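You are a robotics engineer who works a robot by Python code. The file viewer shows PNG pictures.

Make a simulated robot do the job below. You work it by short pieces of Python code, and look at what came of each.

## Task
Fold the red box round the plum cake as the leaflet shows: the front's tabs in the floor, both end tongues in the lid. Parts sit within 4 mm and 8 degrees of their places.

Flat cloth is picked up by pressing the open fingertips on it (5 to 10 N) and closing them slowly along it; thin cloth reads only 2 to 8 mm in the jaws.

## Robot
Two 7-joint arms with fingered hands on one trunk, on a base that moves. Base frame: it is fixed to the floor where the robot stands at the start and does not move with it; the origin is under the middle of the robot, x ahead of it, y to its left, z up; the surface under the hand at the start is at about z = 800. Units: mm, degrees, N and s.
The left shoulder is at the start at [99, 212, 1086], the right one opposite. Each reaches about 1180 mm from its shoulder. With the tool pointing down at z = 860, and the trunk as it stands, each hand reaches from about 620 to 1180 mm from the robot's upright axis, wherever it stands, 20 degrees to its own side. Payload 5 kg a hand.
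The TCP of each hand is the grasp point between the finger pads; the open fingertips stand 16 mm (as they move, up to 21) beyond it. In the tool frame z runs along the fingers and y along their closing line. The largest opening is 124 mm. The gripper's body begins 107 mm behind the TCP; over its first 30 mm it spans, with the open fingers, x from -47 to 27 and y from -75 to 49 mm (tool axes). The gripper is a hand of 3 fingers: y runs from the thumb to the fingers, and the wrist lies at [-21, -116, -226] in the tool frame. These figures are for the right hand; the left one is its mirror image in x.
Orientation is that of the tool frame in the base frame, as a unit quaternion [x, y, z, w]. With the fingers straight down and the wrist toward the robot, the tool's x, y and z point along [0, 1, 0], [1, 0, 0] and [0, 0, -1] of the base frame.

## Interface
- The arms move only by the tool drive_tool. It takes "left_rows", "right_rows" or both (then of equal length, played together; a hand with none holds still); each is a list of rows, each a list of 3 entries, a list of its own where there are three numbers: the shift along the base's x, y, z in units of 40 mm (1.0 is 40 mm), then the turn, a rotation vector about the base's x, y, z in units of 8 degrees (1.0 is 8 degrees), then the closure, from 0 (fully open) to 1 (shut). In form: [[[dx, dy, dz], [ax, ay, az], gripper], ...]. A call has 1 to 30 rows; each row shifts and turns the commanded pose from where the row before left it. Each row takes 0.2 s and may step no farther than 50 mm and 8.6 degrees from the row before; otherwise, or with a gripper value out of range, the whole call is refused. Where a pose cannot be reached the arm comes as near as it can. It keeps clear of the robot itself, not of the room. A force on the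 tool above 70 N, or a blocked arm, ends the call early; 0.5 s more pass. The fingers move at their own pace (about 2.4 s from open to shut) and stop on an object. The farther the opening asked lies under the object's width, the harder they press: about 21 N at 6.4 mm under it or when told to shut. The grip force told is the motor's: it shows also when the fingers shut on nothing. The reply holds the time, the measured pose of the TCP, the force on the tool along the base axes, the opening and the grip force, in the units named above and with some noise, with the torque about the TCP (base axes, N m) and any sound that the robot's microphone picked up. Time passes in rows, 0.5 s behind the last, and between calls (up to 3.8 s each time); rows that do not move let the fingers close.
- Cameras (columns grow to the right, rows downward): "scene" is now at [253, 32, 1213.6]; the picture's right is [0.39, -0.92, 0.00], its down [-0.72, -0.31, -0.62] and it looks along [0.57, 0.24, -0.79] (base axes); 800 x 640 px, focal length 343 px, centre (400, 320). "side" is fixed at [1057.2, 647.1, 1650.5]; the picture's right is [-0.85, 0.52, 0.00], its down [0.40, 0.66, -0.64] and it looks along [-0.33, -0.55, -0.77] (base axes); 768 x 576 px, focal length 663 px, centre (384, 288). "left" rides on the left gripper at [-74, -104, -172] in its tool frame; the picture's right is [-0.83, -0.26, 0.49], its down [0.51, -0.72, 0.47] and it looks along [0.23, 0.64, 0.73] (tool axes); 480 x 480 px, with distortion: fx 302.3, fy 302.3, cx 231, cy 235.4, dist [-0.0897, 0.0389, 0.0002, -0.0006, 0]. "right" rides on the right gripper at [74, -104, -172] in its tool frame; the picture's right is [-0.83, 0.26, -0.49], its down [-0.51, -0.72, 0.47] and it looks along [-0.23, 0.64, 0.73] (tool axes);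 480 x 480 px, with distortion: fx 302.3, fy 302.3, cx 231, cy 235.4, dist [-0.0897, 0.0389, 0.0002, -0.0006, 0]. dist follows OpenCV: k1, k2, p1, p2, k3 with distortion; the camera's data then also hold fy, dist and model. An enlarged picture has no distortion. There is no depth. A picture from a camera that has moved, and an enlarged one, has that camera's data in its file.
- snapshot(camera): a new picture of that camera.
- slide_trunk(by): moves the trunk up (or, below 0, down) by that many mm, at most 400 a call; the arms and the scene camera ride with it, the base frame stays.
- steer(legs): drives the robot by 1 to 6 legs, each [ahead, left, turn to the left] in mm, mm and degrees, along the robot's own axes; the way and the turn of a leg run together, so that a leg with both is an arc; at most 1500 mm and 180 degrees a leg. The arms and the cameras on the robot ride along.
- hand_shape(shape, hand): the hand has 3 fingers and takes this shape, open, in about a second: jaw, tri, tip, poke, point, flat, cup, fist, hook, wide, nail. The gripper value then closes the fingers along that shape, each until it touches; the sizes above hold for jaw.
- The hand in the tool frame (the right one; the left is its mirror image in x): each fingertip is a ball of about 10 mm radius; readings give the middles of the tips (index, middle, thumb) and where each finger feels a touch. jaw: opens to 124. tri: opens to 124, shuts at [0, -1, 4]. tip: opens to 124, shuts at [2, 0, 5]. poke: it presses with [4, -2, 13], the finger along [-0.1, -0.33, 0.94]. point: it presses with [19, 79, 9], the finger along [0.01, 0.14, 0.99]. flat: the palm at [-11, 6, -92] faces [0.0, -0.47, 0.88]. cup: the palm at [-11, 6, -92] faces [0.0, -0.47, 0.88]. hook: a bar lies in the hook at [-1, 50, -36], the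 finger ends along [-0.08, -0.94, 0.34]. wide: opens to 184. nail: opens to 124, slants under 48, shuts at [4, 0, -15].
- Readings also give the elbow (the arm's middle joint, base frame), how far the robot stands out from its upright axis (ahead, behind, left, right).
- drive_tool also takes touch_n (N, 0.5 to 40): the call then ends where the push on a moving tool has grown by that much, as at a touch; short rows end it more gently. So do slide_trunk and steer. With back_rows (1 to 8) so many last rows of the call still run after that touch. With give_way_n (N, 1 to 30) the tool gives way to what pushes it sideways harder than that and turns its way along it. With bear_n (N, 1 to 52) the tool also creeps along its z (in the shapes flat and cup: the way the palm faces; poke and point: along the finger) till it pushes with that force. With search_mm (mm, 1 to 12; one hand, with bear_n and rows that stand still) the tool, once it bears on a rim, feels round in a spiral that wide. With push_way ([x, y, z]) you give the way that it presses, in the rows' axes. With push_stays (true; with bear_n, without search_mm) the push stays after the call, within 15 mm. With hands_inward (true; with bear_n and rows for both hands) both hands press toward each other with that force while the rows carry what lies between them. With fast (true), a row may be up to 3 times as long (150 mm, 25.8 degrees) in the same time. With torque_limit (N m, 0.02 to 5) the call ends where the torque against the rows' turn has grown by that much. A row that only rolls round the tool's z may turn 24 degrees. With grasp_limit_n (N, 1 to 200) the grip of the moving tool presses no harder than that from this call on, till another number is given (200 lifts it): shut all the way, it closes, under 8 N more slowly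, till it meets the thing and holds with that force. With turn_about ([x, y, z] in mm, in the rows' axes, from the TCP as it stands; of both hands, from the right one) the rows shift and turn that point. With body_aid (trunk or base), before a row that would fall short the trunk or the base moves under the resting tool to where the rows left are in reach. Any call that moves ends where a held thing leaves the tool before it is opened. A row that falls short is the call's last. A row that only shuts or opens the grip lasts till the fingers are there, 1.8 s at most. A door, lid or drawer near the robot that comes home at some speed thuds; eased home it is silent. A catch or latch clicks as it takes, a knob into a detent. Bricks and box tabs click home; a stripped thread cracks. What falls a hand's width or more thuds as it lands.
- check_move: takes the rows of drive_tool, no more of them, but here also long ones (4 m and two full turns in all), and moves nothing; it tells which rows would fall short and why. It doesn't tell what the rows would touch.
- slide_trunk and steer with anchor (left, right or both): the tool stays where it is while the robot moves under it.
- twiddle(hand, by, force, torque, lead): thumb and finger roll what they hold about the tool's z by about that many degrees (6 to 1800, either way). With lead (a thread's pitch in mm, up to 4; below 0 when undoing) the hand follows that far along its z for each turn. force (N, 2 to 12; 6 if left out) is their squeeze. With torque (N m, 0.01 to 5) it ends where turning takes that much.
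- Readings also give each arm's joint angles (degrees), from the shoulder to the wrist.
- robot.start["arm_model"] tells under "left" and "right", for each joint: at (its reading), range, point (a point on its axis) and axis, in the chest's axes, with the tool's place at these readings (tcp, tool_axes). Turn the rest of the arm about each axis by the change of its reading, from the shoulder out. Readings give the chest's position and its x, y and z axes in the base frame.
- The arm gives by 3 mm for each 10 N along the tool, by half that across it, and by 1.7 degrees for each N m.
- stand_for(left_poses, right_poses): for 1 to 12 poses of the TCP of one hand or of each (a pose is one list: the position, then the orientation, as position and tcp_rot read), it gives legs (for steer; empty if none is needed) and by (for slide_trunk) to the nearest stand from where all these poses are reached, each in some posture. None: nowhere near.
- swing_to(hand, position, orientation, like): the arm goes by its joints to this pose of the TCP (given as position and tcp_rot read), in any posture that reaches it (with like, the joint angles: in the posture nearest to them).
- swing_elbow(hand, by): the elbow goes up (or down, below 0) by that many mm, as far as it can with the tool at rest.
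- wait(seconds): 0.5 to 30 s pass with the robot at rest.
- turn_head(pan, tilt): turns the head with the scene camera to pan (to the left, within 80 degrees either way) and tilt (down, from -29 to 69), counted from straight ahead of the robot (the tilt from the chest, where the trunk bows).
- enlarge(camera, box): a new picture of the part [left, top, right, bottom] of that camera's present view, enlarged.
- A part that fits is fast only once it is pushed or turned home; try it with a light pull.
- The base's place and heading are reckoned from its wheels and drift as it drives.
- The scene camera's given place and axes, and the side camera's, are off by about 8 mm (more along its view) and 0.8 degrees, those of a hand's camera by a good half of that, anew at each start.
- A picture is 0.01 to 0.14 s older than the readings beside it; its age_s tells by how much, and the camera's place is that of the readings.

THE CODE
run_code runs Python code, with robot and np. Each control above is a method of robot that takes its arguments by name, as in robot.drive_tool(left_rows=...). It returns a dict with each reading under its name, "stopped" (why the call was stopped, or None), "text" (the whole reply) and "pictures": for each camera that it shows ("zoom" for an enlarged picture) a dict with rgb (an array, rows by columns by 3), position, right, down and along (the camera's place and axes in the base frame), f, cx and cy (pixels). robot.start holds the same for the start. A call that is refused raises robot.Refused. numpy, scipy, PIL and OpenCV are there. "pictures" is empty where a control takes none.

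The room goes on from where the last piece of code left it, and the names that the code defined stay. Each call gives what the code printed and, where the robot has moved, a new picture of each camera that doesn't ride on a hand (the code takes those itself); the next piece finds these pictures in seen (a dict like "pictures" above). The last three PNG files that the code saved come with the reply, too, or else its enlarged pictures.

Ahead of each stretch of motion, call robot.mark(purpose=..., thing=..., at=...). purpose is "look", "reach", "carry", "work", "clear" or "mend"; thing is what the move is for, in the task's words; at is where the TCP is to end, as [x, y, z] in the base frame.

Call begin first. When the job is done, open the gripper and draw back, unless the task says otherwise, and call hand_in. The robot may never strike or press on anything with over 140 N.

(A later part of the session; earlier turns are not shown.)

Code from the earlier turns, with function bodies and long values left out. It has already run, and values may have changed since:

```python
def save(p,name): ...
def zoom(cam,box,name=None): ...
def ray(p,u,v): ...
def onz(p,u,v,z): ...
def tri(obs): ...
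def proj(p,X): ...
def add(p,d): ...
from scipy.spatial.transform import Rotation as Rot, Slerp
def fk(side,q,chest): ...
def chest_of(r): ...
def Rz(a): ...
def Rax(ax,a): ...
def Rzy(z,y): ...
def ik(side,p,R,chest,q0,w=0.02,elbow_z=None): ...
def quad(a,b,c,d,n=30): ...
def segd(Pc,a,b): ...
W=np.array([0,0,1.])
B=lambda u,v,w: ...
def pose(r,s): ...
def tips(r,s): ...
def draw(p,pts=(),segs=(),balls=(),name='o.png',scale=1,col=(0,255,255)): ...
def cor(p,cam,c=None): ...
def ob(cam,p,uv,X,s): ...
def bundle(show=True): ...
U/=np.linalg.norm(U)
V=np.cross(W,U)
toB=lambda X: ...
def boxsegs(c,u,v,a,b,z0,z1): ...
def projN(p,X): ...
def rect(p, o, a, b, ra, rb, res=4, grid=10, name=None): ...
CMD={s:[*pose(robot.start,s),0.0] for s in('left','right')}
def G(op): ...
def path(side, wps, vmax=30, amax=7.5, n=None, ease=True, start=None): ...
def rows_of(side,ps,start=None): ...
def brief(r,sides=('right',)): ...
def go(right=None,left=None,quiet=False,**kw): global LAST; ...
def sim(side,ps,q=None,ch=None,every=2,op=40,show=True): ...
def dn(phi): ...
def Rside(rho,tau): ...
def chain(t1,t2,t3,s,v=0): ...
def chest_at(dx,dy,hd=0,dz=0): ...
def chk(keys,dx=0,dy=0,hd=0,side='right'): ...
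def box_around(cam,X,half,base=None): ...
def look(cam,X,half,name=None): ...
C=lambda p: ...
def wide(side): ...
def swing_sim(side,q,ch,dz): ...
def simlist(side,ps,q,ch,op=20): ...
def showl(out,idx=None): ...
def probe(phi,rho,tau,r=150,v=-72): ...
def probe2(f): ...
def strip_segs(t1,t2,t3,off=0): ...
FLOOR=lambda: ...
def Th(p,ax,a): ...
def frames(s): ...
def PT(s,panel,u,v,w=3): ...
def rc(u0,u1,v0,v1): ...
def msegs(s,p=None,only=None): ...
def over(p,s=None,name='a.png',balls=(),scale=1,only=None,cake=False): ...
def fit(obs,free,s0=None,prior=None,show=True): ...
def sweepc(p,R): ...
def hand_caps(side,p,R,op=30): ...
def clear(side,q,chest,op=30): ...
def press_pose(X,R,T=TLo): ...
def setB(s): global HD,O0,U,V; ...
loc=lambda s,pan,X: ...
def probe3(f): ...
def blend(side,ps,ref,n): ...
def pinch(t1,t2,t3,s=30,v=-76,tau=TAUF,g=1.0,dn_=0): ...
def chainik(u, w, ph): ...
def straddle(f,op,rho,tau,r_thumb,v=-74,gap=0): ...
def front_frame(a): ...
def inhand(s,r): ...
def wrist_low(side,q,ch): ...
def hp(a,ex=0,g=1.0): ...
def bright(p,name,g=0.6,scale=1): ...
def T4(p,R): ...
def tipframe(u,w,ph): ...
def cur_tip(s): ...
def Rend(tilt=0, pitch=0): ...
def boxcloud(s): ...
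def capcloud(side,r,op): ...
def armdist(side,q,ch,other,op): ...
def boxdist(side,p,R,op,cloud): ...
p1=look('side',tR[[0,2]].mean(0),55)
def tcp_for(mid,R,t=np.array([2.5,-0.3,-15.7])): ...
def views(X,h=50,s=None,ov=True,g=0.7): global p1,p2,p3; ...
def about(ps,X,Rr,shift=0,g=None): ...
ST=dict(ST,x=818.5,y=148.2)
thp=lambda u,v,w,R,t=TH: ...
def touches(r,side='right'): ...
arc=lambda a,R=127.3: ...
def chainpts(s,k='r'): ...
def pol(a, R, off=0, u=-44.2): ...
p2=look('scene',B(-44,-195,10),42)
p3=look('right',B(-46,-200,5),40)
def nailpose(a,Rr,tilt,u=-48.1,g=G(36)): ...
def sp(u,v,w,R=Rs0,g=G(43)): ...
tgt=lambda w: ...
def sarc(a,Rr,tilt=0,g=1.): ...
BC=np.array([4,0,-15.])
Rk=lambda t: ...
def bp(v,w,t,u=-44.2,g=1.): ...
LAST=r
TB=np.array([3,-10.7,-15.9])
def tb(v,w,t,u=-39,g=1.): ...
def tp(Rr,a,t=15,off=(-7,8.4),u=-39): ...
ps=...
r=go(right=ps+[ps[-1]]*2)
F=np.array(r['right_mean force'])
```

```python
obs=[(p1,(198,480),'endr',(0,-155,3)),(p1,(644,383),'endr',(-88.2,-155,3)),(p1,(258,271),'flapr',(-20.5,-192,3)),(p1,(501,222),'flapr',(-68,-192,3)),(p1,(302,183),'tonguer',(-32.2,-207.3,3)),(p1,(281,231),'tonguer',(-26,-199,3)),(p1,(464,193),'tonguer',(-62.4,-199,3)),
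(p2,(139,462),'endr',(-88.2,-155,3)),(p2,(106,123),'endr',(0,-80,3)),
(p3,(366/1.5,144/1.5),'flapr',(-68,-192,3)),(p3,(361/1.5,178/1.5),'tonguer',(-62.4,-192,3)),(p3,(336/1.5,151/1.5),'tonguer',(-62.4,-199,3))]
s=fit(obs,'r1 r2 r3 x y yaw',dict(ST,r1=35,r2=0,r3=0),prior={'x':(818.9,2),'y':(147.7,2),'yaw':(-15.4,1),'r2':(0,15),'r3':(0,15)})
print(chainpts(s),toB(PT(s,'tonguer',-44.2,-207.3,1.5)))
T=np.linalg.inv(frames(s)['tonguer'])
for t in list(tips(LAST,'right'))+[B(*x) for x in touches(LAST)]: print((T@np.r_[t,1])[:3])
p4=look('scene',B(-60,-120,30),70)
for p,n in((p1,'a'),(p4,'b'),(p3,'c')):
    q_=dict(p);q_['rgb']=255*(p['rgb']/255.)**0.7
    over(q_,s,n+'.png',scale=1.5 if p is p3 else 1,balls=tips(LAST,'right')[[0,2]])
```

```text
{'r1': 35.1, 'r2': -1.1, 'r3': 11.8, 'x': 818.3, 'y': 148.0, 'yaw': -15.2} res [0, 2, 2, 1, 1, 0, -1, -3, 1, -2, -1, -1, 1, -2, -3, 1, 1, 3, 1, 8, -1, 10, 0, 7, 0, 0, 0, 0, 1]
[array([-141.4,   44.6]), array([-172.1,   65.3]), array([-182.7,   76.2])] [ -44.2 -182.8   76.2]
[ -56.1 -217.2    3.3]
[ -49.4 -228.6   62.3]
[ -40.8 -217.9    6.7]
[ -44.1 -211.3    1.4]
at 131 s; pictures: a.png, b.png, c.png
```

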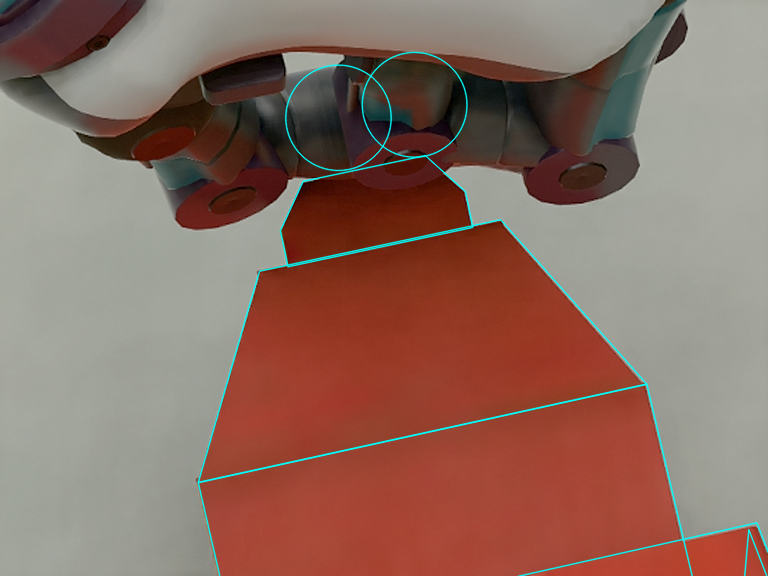

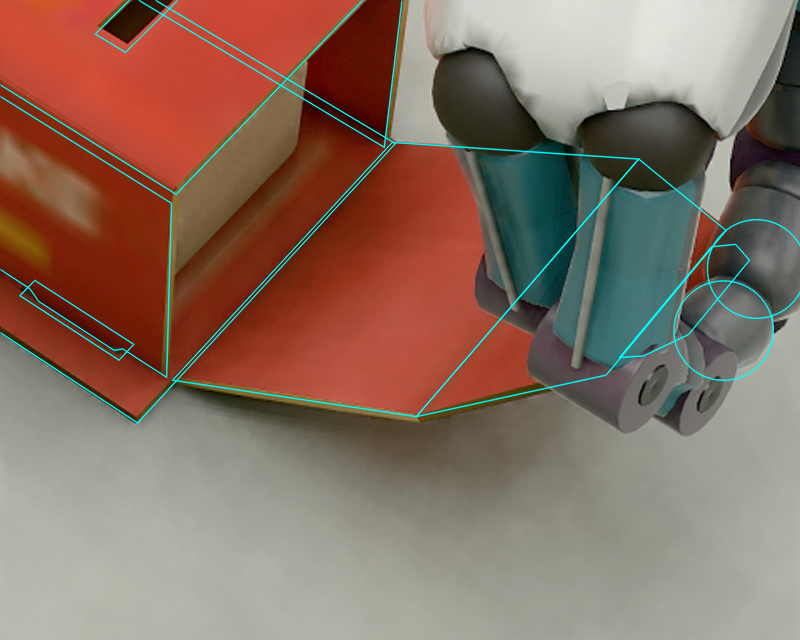

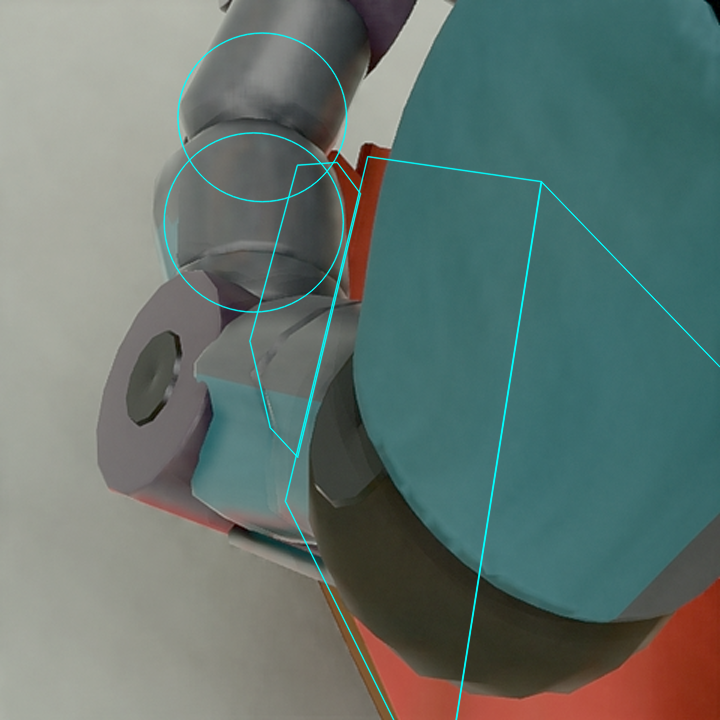

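```python
ps=[tp(117.5,37),tp(116.5,37),tp(115.5,37),tp(114.5,37)]
robot.mark(purpose='work',thing="red box's right end tongue",at=ps[-1][0].tolist())
r=go(right=ps+[ps[-1]]*2)
print([toB(t) for t in tips(r,'right')],touches(r),r['right_fingertips'])
F=np.array(r['right_mean force']);print('F box',F@U,F@V,F@W)
views(B(-44,-165,60),55,ov=False)
```

```text
t 132.7 stopped: None
right [723.3 -10.3 863.3] err [0.  2.  0.8] 0.4 F [-0.2, -0.5, -0.1] T [0.02, 0.0, 0.01] op 0.0 gf 11.8 q [91.8, 10.0, -91.4, 69.6, 108.2, -101.4, -97.7] elb [618.4, -329.0, 1161.5]
  > left_mean force: [2.06, 4.72, 16.79]
  > left_still pressing with: 17
  > left_touch: [-, [20.1, 74.1, 15.0], -]
  > right_mean force: [-1.9, -7.16, 4.77]
  > right joints allow a turn about the tool's z of: [250.0, -80.0]
[array([ -55.2, -180.9,   79.3]), array([ -48.4, -146.5,  128.6]), array([ -41. , -176.4,   79.5])] None [[7.3, 5.0, -14.6], [-13.0, -1.5, -71.2], [2.9, -9.2, -16.0]]
F box 0.0696005331607419 -7.4074797175411655 4.77
at 133 s; pictures: scene, side, a.png, b.png, c.png
```

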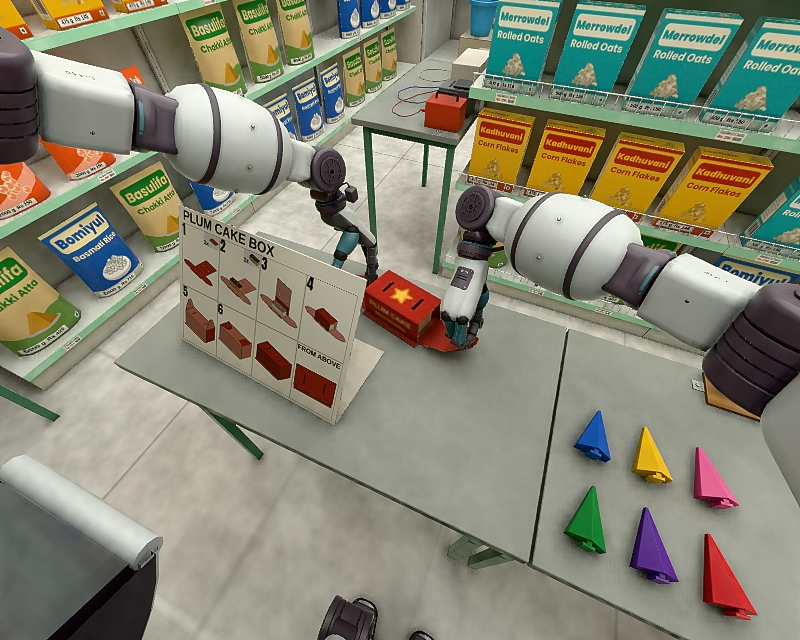

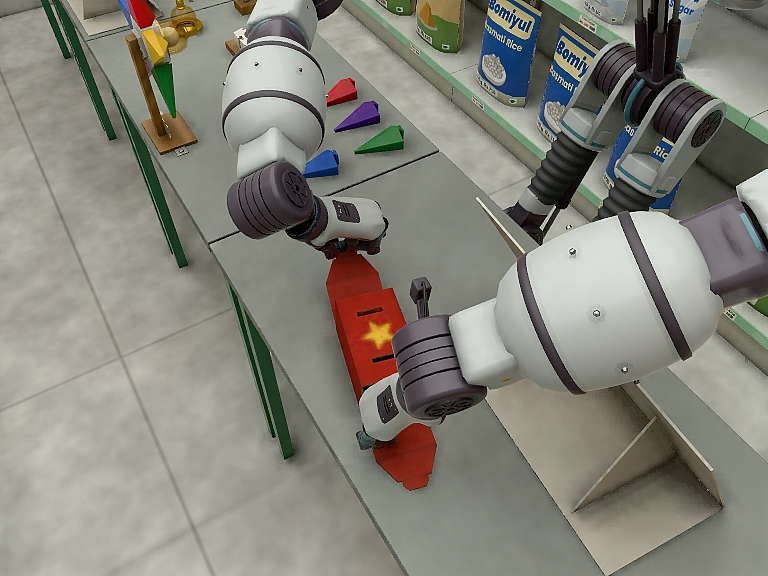

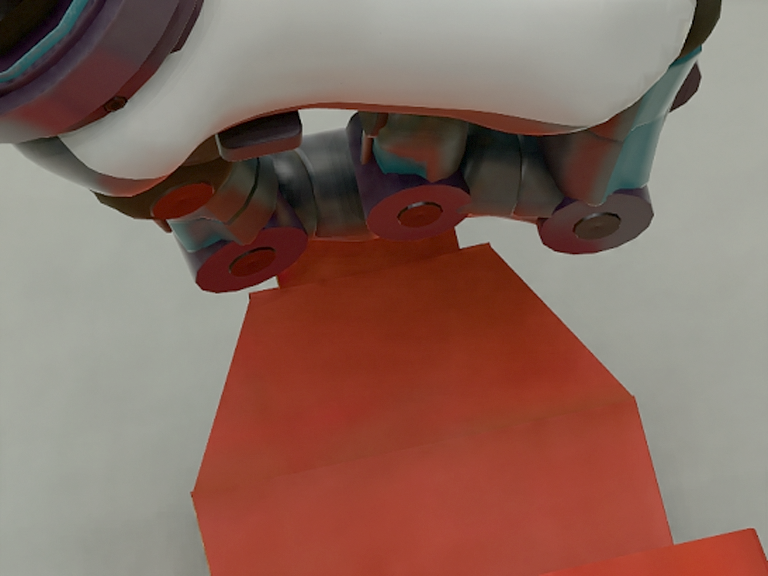

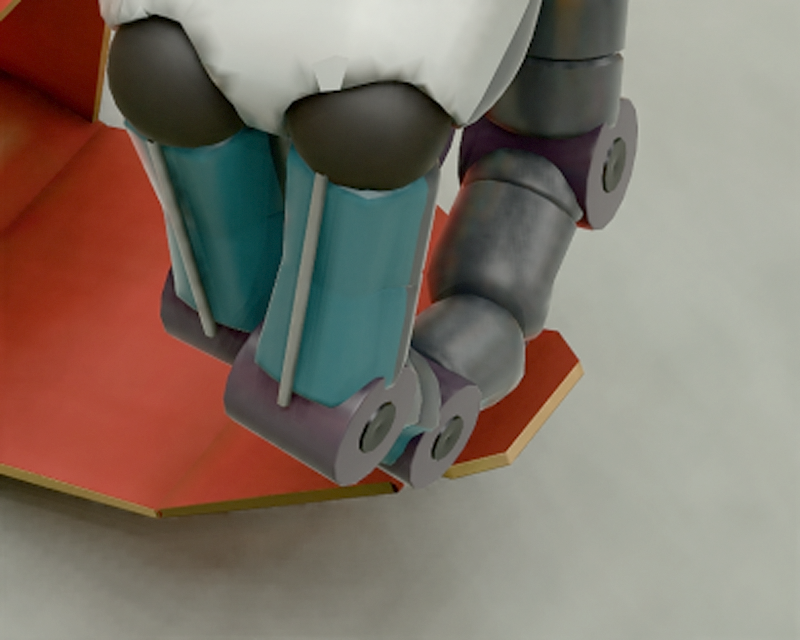

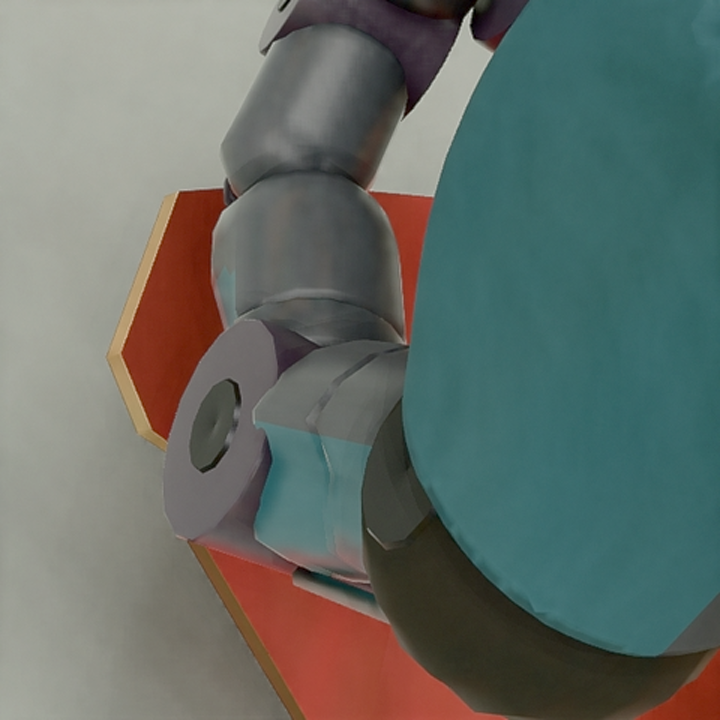

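```python
obs=[(p1,(192,493),'endr',(0,-155,3)),(p1,(635,397),'endr',(-88.2,-155,3)),(p1,(250,294),'flapr',(-20.5,-192,3)),(p1,(489,243),'flapr',(-68,-192,3)),
(p2,(157,511),'endr',(-88.2,-155,3)),(p2,(96,122),'endr',(0,-80,3)),(p2,(505,453),'tonguer',(-56.2,-207.3,3)),(p2,(579,362),'tonguer',(-32.2,-207.3,3)),(p2,(557,332),'tonguer',(-26,-199,3)),(p2,(391,483),'flapr',(-68,-192,3)),
(p3,(177/1.5,192/1.5),'tonguer',(-56.2,-207.3,3)),(p3,(121/1.5,355/1.5),'tonguer',(-32.2,-207.3,3)),(p3,(152/1.5,431/1.5),'tonguer',(-26,-199,3))]
s=fit(obs,'r1 r2 r3 x y yaw',dict(ST,r1=30,r2=0,r3=0),prior={'x':(818.9,2),'y':(147.7,2),'yaw':(-15.4,1),'r2':(0,15),'r3':(0,15)})
print(chainpts(s),toB(PT(s,'tonguer',-44.2,-207.3,1.5)),toB(PT(s,'tonguer',-44.2,-192,1.5)))
s2=fit(obs[:10],'r1 r2 r3 x y yaw',s,prior={'x':(818.9,2),'y':(147.7,2),'yaw':(-15.4,1),'r2':(0,15),'r3':(0,15)})
print(toB(PT(s2,'tonguer',-44.2,-207.3,1.5)),toB(PT(s2,'tonguer',-44.2,-192,1.5)))
```

```text
{'r1': 26.4, 'r2': 0.5, 'r3': 2.4, 'x': 819.4, 'y': 147.9, 'yaw': -15.4} res [-1, 1, 1, 0, 1, -4, 0, -3, -4, 1, 7, 2, 1, 2, 1, 1, 0, 0, 3, 0, 4, 4, 3, 6, 5, 9, 0, 0, 0, 0, 0]
[array([-147.2,   34.8]), array([-180.2,   51.5]), array([-193.5,   59. ])] [ -43.7 -193.2   59. ] [ -43.7 -179.9   51.5]
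{'r1': 26.3, 'r2': -0.2, 'r3': 3.4, 'x': 818.7, 'y': 148.9, 'yaw': -15.0} res [0, 4, 1, 1, 0, -1, -1, -1, -5, 0, 2, 1, 1, 1, -1, 0, -1, -1, 3, 0, 0, 1, 0, 0, 0]
[ -43.3 -192.9   58.6] [ -43.4 -179.6   51.1]
at 133 s; pictures: none, as the robot has not moved
```

```python
ST.update(x=818.9,y=148.3,yaw=-15.25,r1=26.3,r2=0,r3=3);setB(ST)
TM=np.array([3.6,0,-15.2])
def fl(a,x,y,R=112.):
    a=np.radians(a);return np.array([-80-(R+x)*np.cos(a)+y*np.sin(a),1.4+(R+x)*np.sin(a)+y*np.cos(a)])
def mp(vw,t,D,u=-44.2): R=Rend(t);return (B(u,*vw)-R@TM,R,G(D-20))
def wrap(r3,dt,a,D=26,Iy=13.5):
    r=np.radians(r3);T=dt*np.array([np.cos(r),np.sin(r)])+11.35*np.array([np.sin(r),-np.cos(r)])
    psi=np.arcsin((Iy-T[1])/D);M=T+D/2*np.array([-np.cos(psi),np.sin(psi)])
    return mp(fl(a,*M),np.degrees(psi)-a+np.degrees(np.arctan(2.3/D)),D)
M0=fl(26.3,5,4.5);print(M0)
pre=mp(M0,23.5,50)
Rh=Slerp([0,1],Rot.from_matrix([CMD['right'][1],pre[1]]))
w1=(B(-46,-186,93)-Rh(0.4).as_matrix()@TM,Rh(0.4).as_matrix(),G(20))
ps=path('right',[w1,mp(M0+[-9,22],23.5,50),mp(M0+[-6,7],23.5,50),pre],amax=8)
q=np.array(LAST['right_joint angles']);ch=chest_of(LAST)
out=simlist('right',ps,q,ch,30);showl(out)
for p,R,g in ps: print([toB(p+R@np.array(t)).round().tolist() for t in ([4.4,25,-14],[2.8,-25,-16.3])])
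pw=[wrap(r3,dt,a,26,Iy) for r3,dt,a,Iy in [(31,10,26,13.7),(45,11,21,13.8),(60,12,15,13.6),(75,13,9,13.2),(90,14,4,12.7),(100,15,1,12.4)]]
showl(simlist('right',pw,out[-1][0],ch,10))
```

```text
[-182.9   57.3]
    0 e0.0 [  92   11  -90   71  109 -100  -96] [ 615 -340 1161] (99, 'thumb1')
    1 e0.0 [ 91  13 -89  72 110 -98 -94] [ 612 -353 1158] (101, 'thumb1')
    2 e0.0 [ 90  15 -88  73 111 -95 -91] [ 608 -369 1155] (104, 'thumb1')
    3 e0.0 [ 90  17 -86  75 111 -91 -88] [ 603 -388 1152] (106, 'thumb1')
    4 e0.0 [ 89  20 -85  78 112 -87 -84] [ 595 -409 1147] (108, 'thumb1')
    5 e0.0 [ 87  23 -83  80 112 -82 -80] [ 586 -431 1141] (109, 'thumb1')
    6 e0.0 [ 86  25 -81  83 112 -77 -76] [ 574 -454 1134] (108, 'thumb1')
    7 e0.0 [ 84  28 -80  86 112 -71 -72] [ 560 -477 1127] (106, 'thumb1')
    8 e0.0 [ 82  31 -79  90 111 -64 -68] [ 545 -499 1119] (104, 'thumb1')
    9 e0.0 [ 80  34 -78  93 110 -58 -64] [ 529 -520 1113] (101, 'thumb1')
    10 e0.0 [ 79  37 -77  96 108 -51 -59] [ 513 -538 1107] (97, 'thumb1')
    11 e0.0 [ 77  39 -77  99 105 -44 -54] [ 499 -554 1103] (93, 'thumb1')
    12 e0.0 [ 76  41 -78 102 101 -38 -48] [ 486 -566 1100] (89, 'thumb1')
    13 e0.0 [ 75  42 -78 104  96 -32 -41] [ 476 -576 1098] (84, 'thumb1')
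    14 e0.0 [ 73  43 -79 106  90 -27 -33] [ 467 -583 1095] (80, 'thumb1')
    15 e0.0 [ 72  43 -79 105  88 -25 -32] [ 465 -581 1089] (68, 'thumb1')
    16 e0.0 [ 72  42 -79 104  88 -25 -33] [ 467 -574 1082] (57, 'thumb1')
[[-75.0, -180.0, 79.0], [-25.0, -181.0, 81.0]]
[[-74.0, -179.0, 82.0], [-24.0, -183.0, 83.0]]
[[-73.0, -178.0, 85.0], [-24.0, -186.0, 86.0]]
[[-72.0, -176.0, 88.0], [-24.0, -190.0, 88.0]]
[[-70.0, -175.0, 91.0], [-24.0, -193.0, 90.0]]
[[-68.0, -173.0, 94.0], [-24.0, -197.0, 91.0]]
[[-66.0, -172.0, 95.0], [-26.0, -201.0, 91.0]]
[[-64.0, -171.0, 95.0], [-27.0, -204.0, 90.0]]
[[-61.0, -170.0, 96.0], [-29.0, -207.0, 88.0]]
[[-58.0, -169.0, 95.0], [-31.0, -210.0, 86.0]]
[[-56.0, -169.0, 95.0], [-34.0, -212.0, 84.0]]
[[-53.0, -168.0, 94.0], [-36.0, -214.0, 81.0]]
[[-50.0, -168.0, 92.0], [-39.0, -215.0, 78.0]]
[[-48.0, -168.0, 91.0], [-41.0, -215.0, 74.0]]
[[-46.0, -168.0, 89.0], [-43.0, -215.0, 71.0]]
[[-45.0, -167.0, 77.0], [-43.0, -213.0, 59.0]]
[[-45.0, -159.0, 66.0], [-43.0, -206.0, 48.0]]
    0 e0.0 [ 72  42 -79 104  88 -25 -33] [ 466 -574 1082] (58, 'thumb1')
    1 e0.0 [ 74  41 -81 104  79 -31 -23] [ 481 -566 1092] (57, 'thumb1')
    2 e0.0 [ 77  39 -82 104  74 -37 -17] [ 495 -555 1099] (53, 'thumb1')
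    3 e0.0 [ 79  37 -84 103  71 -42 -13] [ 509 -541 1104] (48, 'thumb1')
    4 e0.0 [ 80  35 -86 101  70 -48 -10] [ 524 -524 1109] (44, 'thumb1')
    5 e0.0 [ 82  33 -87 100  69 -51  -8] [ 534 -512 1113] (42, 'thumb1')
at 133 s; pictures: none, as the robot has not moved
```

```python
CMD['right'][0]=CMD['right'][0]+np.array([0,1,0.5])
ps=path('right',[w1,mp(M0+[-9,22],23.5,50),mp(M0+[-6,7],23.5,50),mp(M0+[-1,0.5],23.5,50)],amax=8)
robot.mark(purpose='mend',thing="red box's right end tongue",at=ps[-1][0].tolist())
r=go(right=ps)
print([toB(t) for t in tips(r,'right')],touches(r),r['right_fingertips'])
views(B(-44,-180,55),50,ov=True)
```

```text
t 136.4 stopped: None
right [732.5  -9.1 843.7] err [-0.5  3.5 -0.1] 0.4 F [0.1, -0.2, -0.6] T [-0.05, 0.01, 0.02] op 29.5 gf 0.1 q [74.4, 42.1, -82.4, 104.0, 89.1, -22.9, -32.4] elb [474.9, -578.4, 1091.0]
  > left_still pressing with: 17
  > left_touch: [-, [20.6, 74.6, 15.6], -]
  > right joints allow a turn about the tool's z of: [0.0, -180.0]
[array([ -45.4, -157.5,   67.3]), array([ -28.7, -202. ,   93.5]), array([ -45.8, -204.2,   47.4])] None [[3.5, 25.2, -14.7], [-13.0, -5.0, -56.7], [3.9, -25.6, -15.3]]
at 136 s; pictures: scene, side, a.png, b.png, c.png
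```

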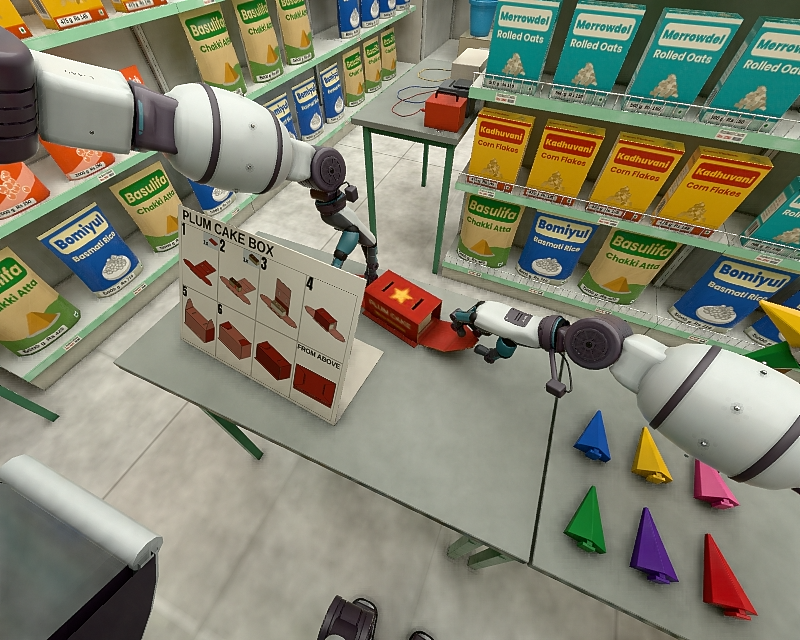

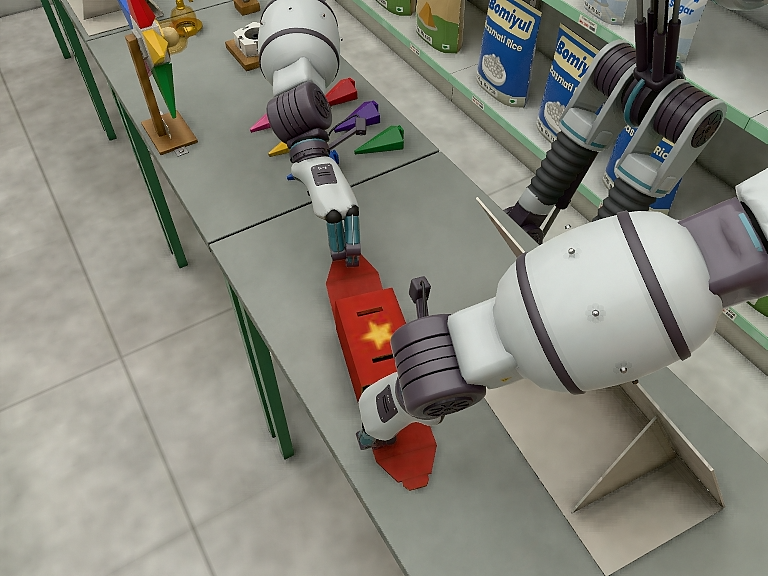

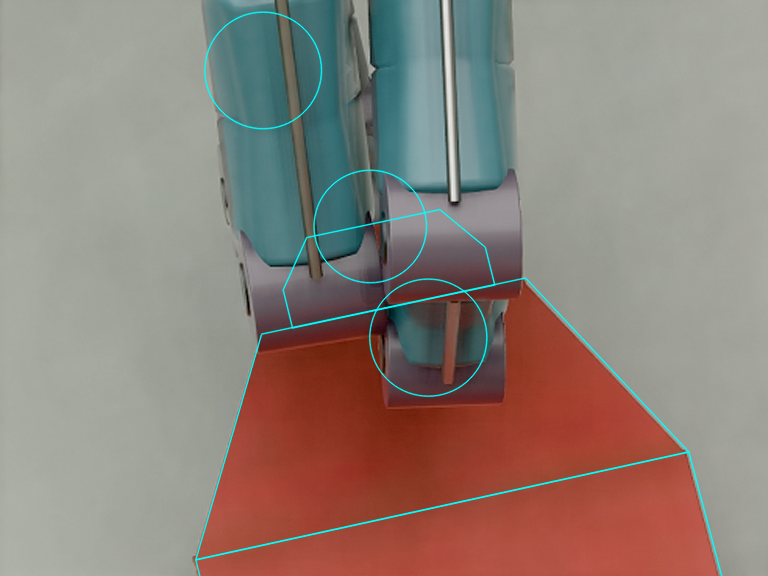

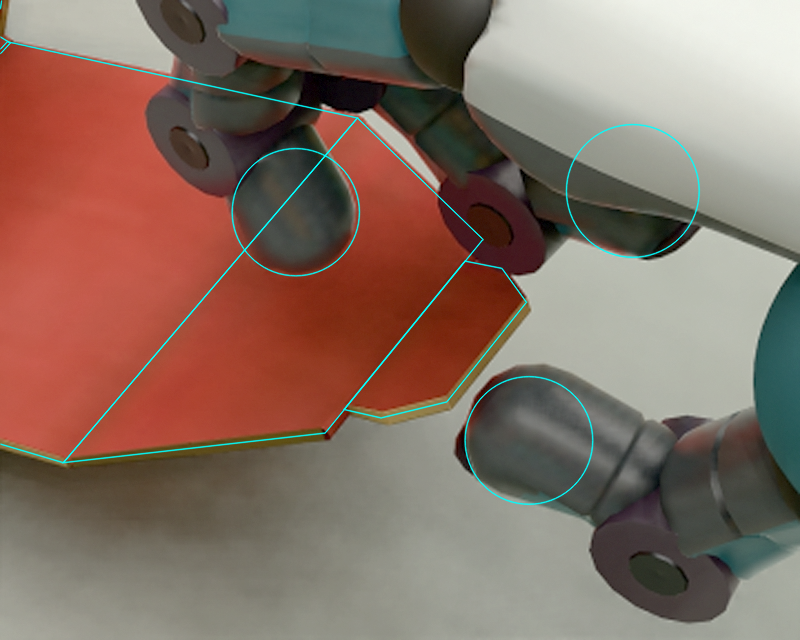

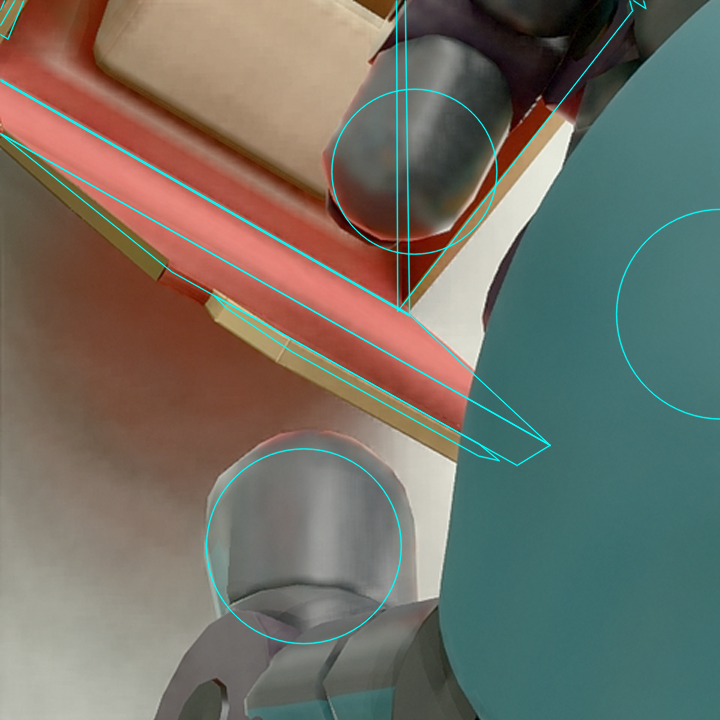

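```python
CMD['right'][0]=pose(LAST,'right')[0]
K=np.array([(31,10.5,26,13.7),(45,11.3,21,13.8),(60,12.2,15,13.6),(75,13.1,9,13.2),(90,14,4,12.7),(100,15,1,12.4)])
def wr(r3): return wrap(r3,np.interp(r3,K[:,0],K[:,1]),np.interp(r3,K[:,0],K[:,2]),26,np.interp(r3,K[:,0],K[:,3]))
ps=[wr(31)]*3+[wr(x) for x in (34,39,45,52,59,66,73,79,84,88,90)]
robot.mark(purpose='work',thing="red box's right end tongue",at=ps[-1][0].tolist())
r=go(right=ps+[ps[-1]]*2)
print([toB(t) for t in tips(r,'right')],touches(r),r['right_fingertips'])
F=np.array(r['right_mean force']);print('F box',F@U,F@V,F@W)
views(B(-44,-180,20),50,ov=False)
```

```text
t 140.1 stopped: None
right [731.  -27.  809.2] err [ 1.2 -3.   2. ] 0.6 F [-0.8, -2.1, 1.5] T [0.03, 0.0, -0.01] op 5.8 gf 0.7 q [83.4, 35.5, -89.5, 101.5, 71.3, -44.6, -9.2] elb [534.4, -529.0, 1127.7]
  > left_mean force: [0.2, 3.68, 17.27]
  > left_still pressing with: 17
  > left_touch: [-, [21.5, 74.7, 15.0], -]
  > right_mean force: [-0.73, -2.39, 1.0]
  > right_touch: [[11.7, 3.9, -6.0], -, [3.1, -8.5, -17.4]]
  > right joints allow a turn about the tool's z of: [160.0, -170.0]
[array([ -44.3, -182.6,   24.3]), array([ -25.8, -195.4,   68.9]), array([ -41.4, -209.2,   25.4])] [array([ -50.4, -188.2,   15.2]), array([ -41.7, -200.3,   26.8])] [[5.7, 9.3, -15.3], [-12.6, -4.5, -59.7], [2.7, -17.3, -15.8]]
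F box -0.07565014384047378 -2.4978544905051847 1.0
at 140 s; pictures: scene, side, a.png, b.png, c.png
```

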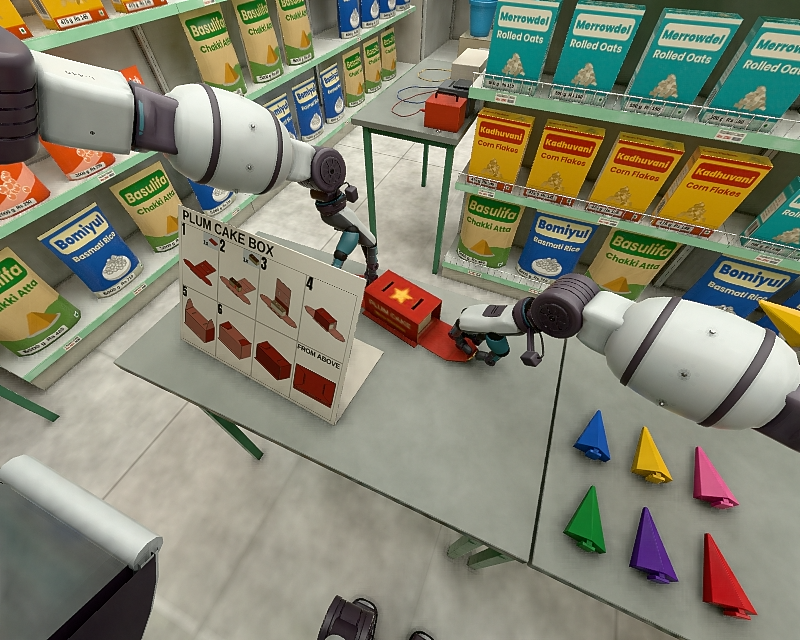

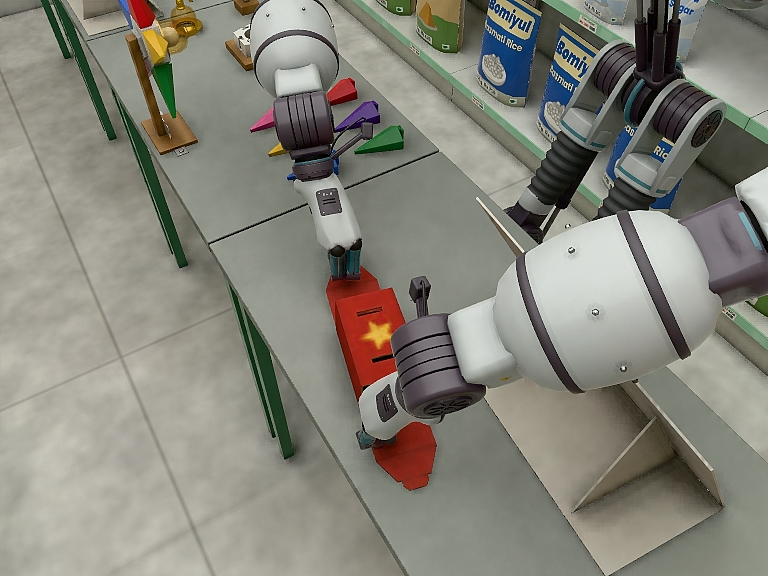

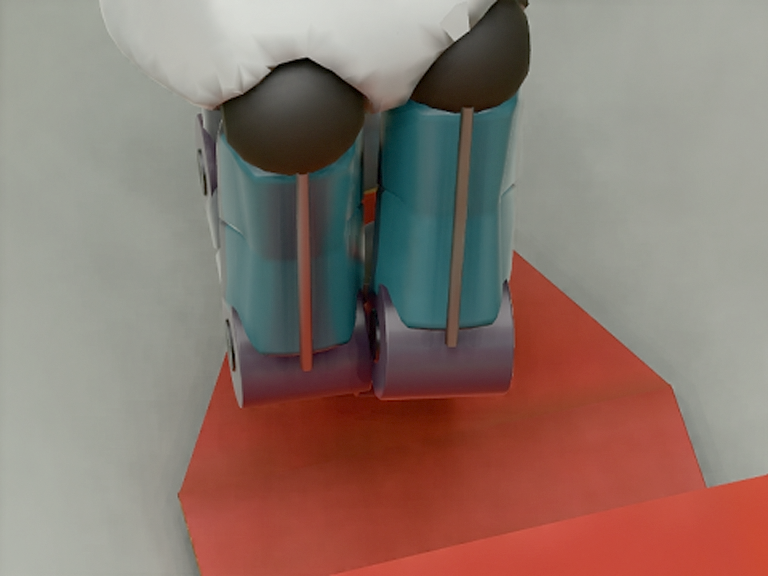

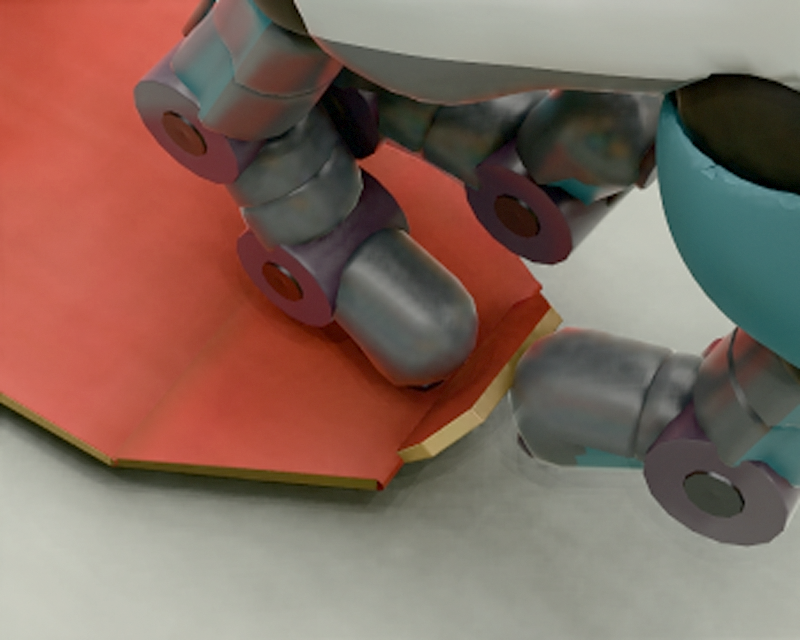

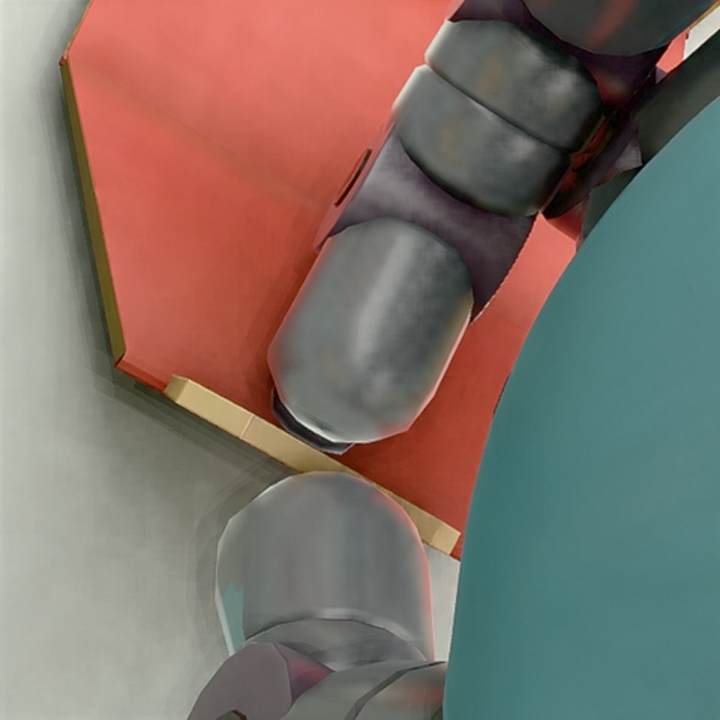

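```python
obs=[(p1,(179,495),'endr',(0,-155,3)),(p1,(672,385),'endr',(-88.2,-155,3)),
(p2,(113,458),'endr',(-88.2,-155,3)),(p2,(377,479),'flapr',(-68,-192,3)),(p2,(470,408),'tonguer',(-56.2,-207.3,3)),(p2,(482,418),'tonguer',(-56.2,-207.3,0)),(p2,(418,446),'tonguer',(-62.4,-199,3)),(p2,(551,308),'tonguer',(-26,-199,3)),(p2,(541,286),'flapr',(-20.5,-192,3)),
(p3,(68/1.5,60/1.5),'endr',(-88.2,-155,3)),(p3,(123/1.5,355/1.5),'flapr',(-68,-192,3)),(p3,(251/1.5,415/1.5),'tonguer',(-56.2,-207.3,3)),(p3,(242/1.5,438/1.5),'tonguer',(-56.2,-207.3,0)),(p3,(187/1.5,379/1.5),'tonguer',(-62.4,-199,3))]
s=fit(obs,'r1 r2 r3 x y yaw',dict(ST,r1=5,r2=3,r3=60),prior={'x':(818.9,2),'y':(148.3,2),'yaw':(-15.25,1)})
print(chainpts(s),toB(PT(s,'tonguer',-44.2,-207.3,0)),toB(PT(s,'tonguer',-44.2,-192,1.5)))
T=np.linalg.inv(frames(s)['tonguer'])
for t in list(tips(LAST,'right'))+[B(*x) for x in touches(LAST)]: print((T@np.r_[t,1])[:3])
for p,n in((p2,'b'),(p3,'c')):
    q_=dict(p);q_['rgb']=255*(p['rgb']/255.)**0.7
    over(q_,s,n+'.png',scale=1.5 if p is p3 else 1,balls=tips(LAST,'right')[[0,2]])
```

```text
{'r1': 4.3, 'r2': 5.7, 'r3': 51.7, 'x': 821.2, 'y': 146.3, 'yaw': -16.1} res [-2, -4, 0, 2, -3, 3, 4, 3, -1, 3, 0, 7, 0, 2, -9, -11, 0, 0, -1, -5, 4, 0, 5, -1, 1, 1, 1, 0, 1, -1, -1]
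[array([-154.8,    7.1]), array([-191.2,   13.5]), array([-198.5,   27. ])] [ -44.3 -200.5   26.2] [ -44.1 -191.9   13.5]
[ -44.5 -197.1   14.8]
[ -25.8 -242.3   24.9]
[ -41.2 -210.7   -8. ]
[ -50.5 -191.8    5.5]
[ -41.7 -207.7    0.4]
at 140 s; pictures: b.png, c.png
```

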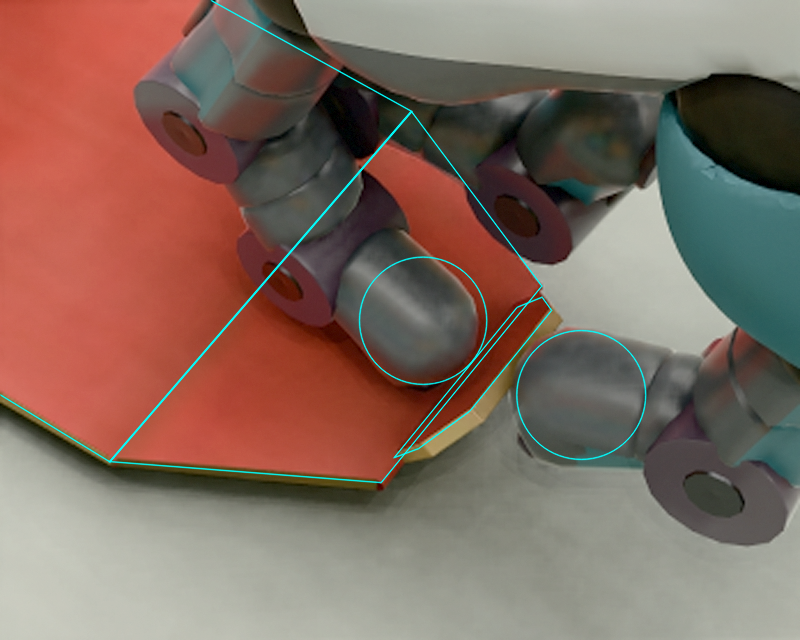

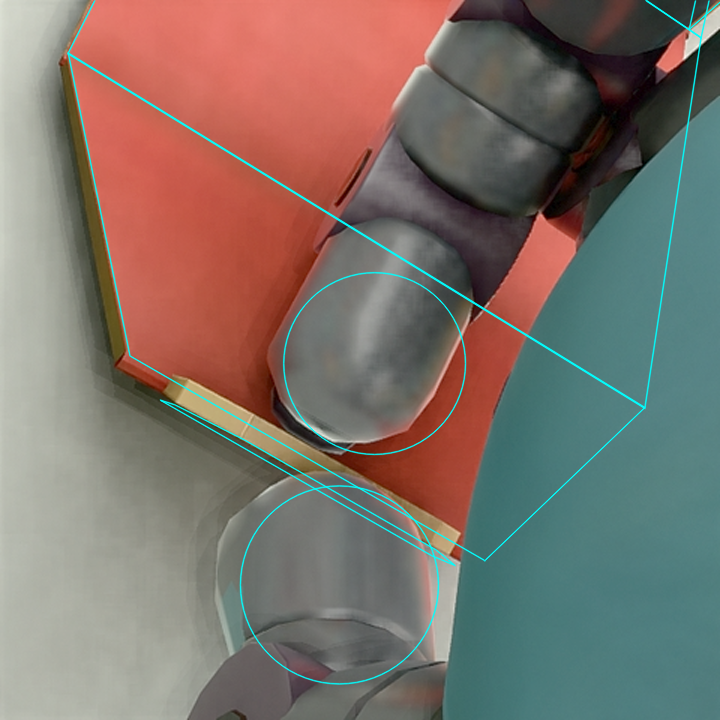

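```python
c=tuple(CMD['right'])
robot.mark(purpose='work',thing="red box's right end tongue",at=c[0].tolist())
r=go(right=[(c[0],c[1],G(26))]*2)
print([toB(t) for t in tips(r,'right')],touches(r),r['right_fingertips'])
views(B(-44,-180,20),50,ov=False)
```

```text
t 141.6 stopped: None
right [730.9 -26.4 807.5] err [ 1.1 -2.4  0.3] 0.6 F [0.0, 0.3, 1.6] T [0.01, 0.03, 0.02] op 27.9 gf 0.1 q [83.3, 35.5, -89.5, 101.5, 71.3, -44.6, -9.2] elb [533.5, -527.2, 1127.6]
  > left_mean force: [0.25, 3.02, 16.74]
  > left_still pressing with: 17
  > left_touch: [-, [21.7, 75.5, 14.8], -]
  > right_mean force: [-0.32, -0.7, 0.44]
  > right_touch: [[10.1, 18.2, -5.3], -, -]
  > right joints allow a turn about the tool's z of: [160.0, -170.0]
[array([ -43.3, -167.9,   22.1]), array([ -25.4, -194.7,   64.1]), array([ -42. , -215.1,   25. ])] [array([ -49. , -173.4,   12.4])] [[4.5, 23.4, -15.1], [-13.3, -4.3, -56.6], [3.1, -23.8, -16.9]]
at 142 s; pictures: scene, side, a.png, b.png, c.png
```

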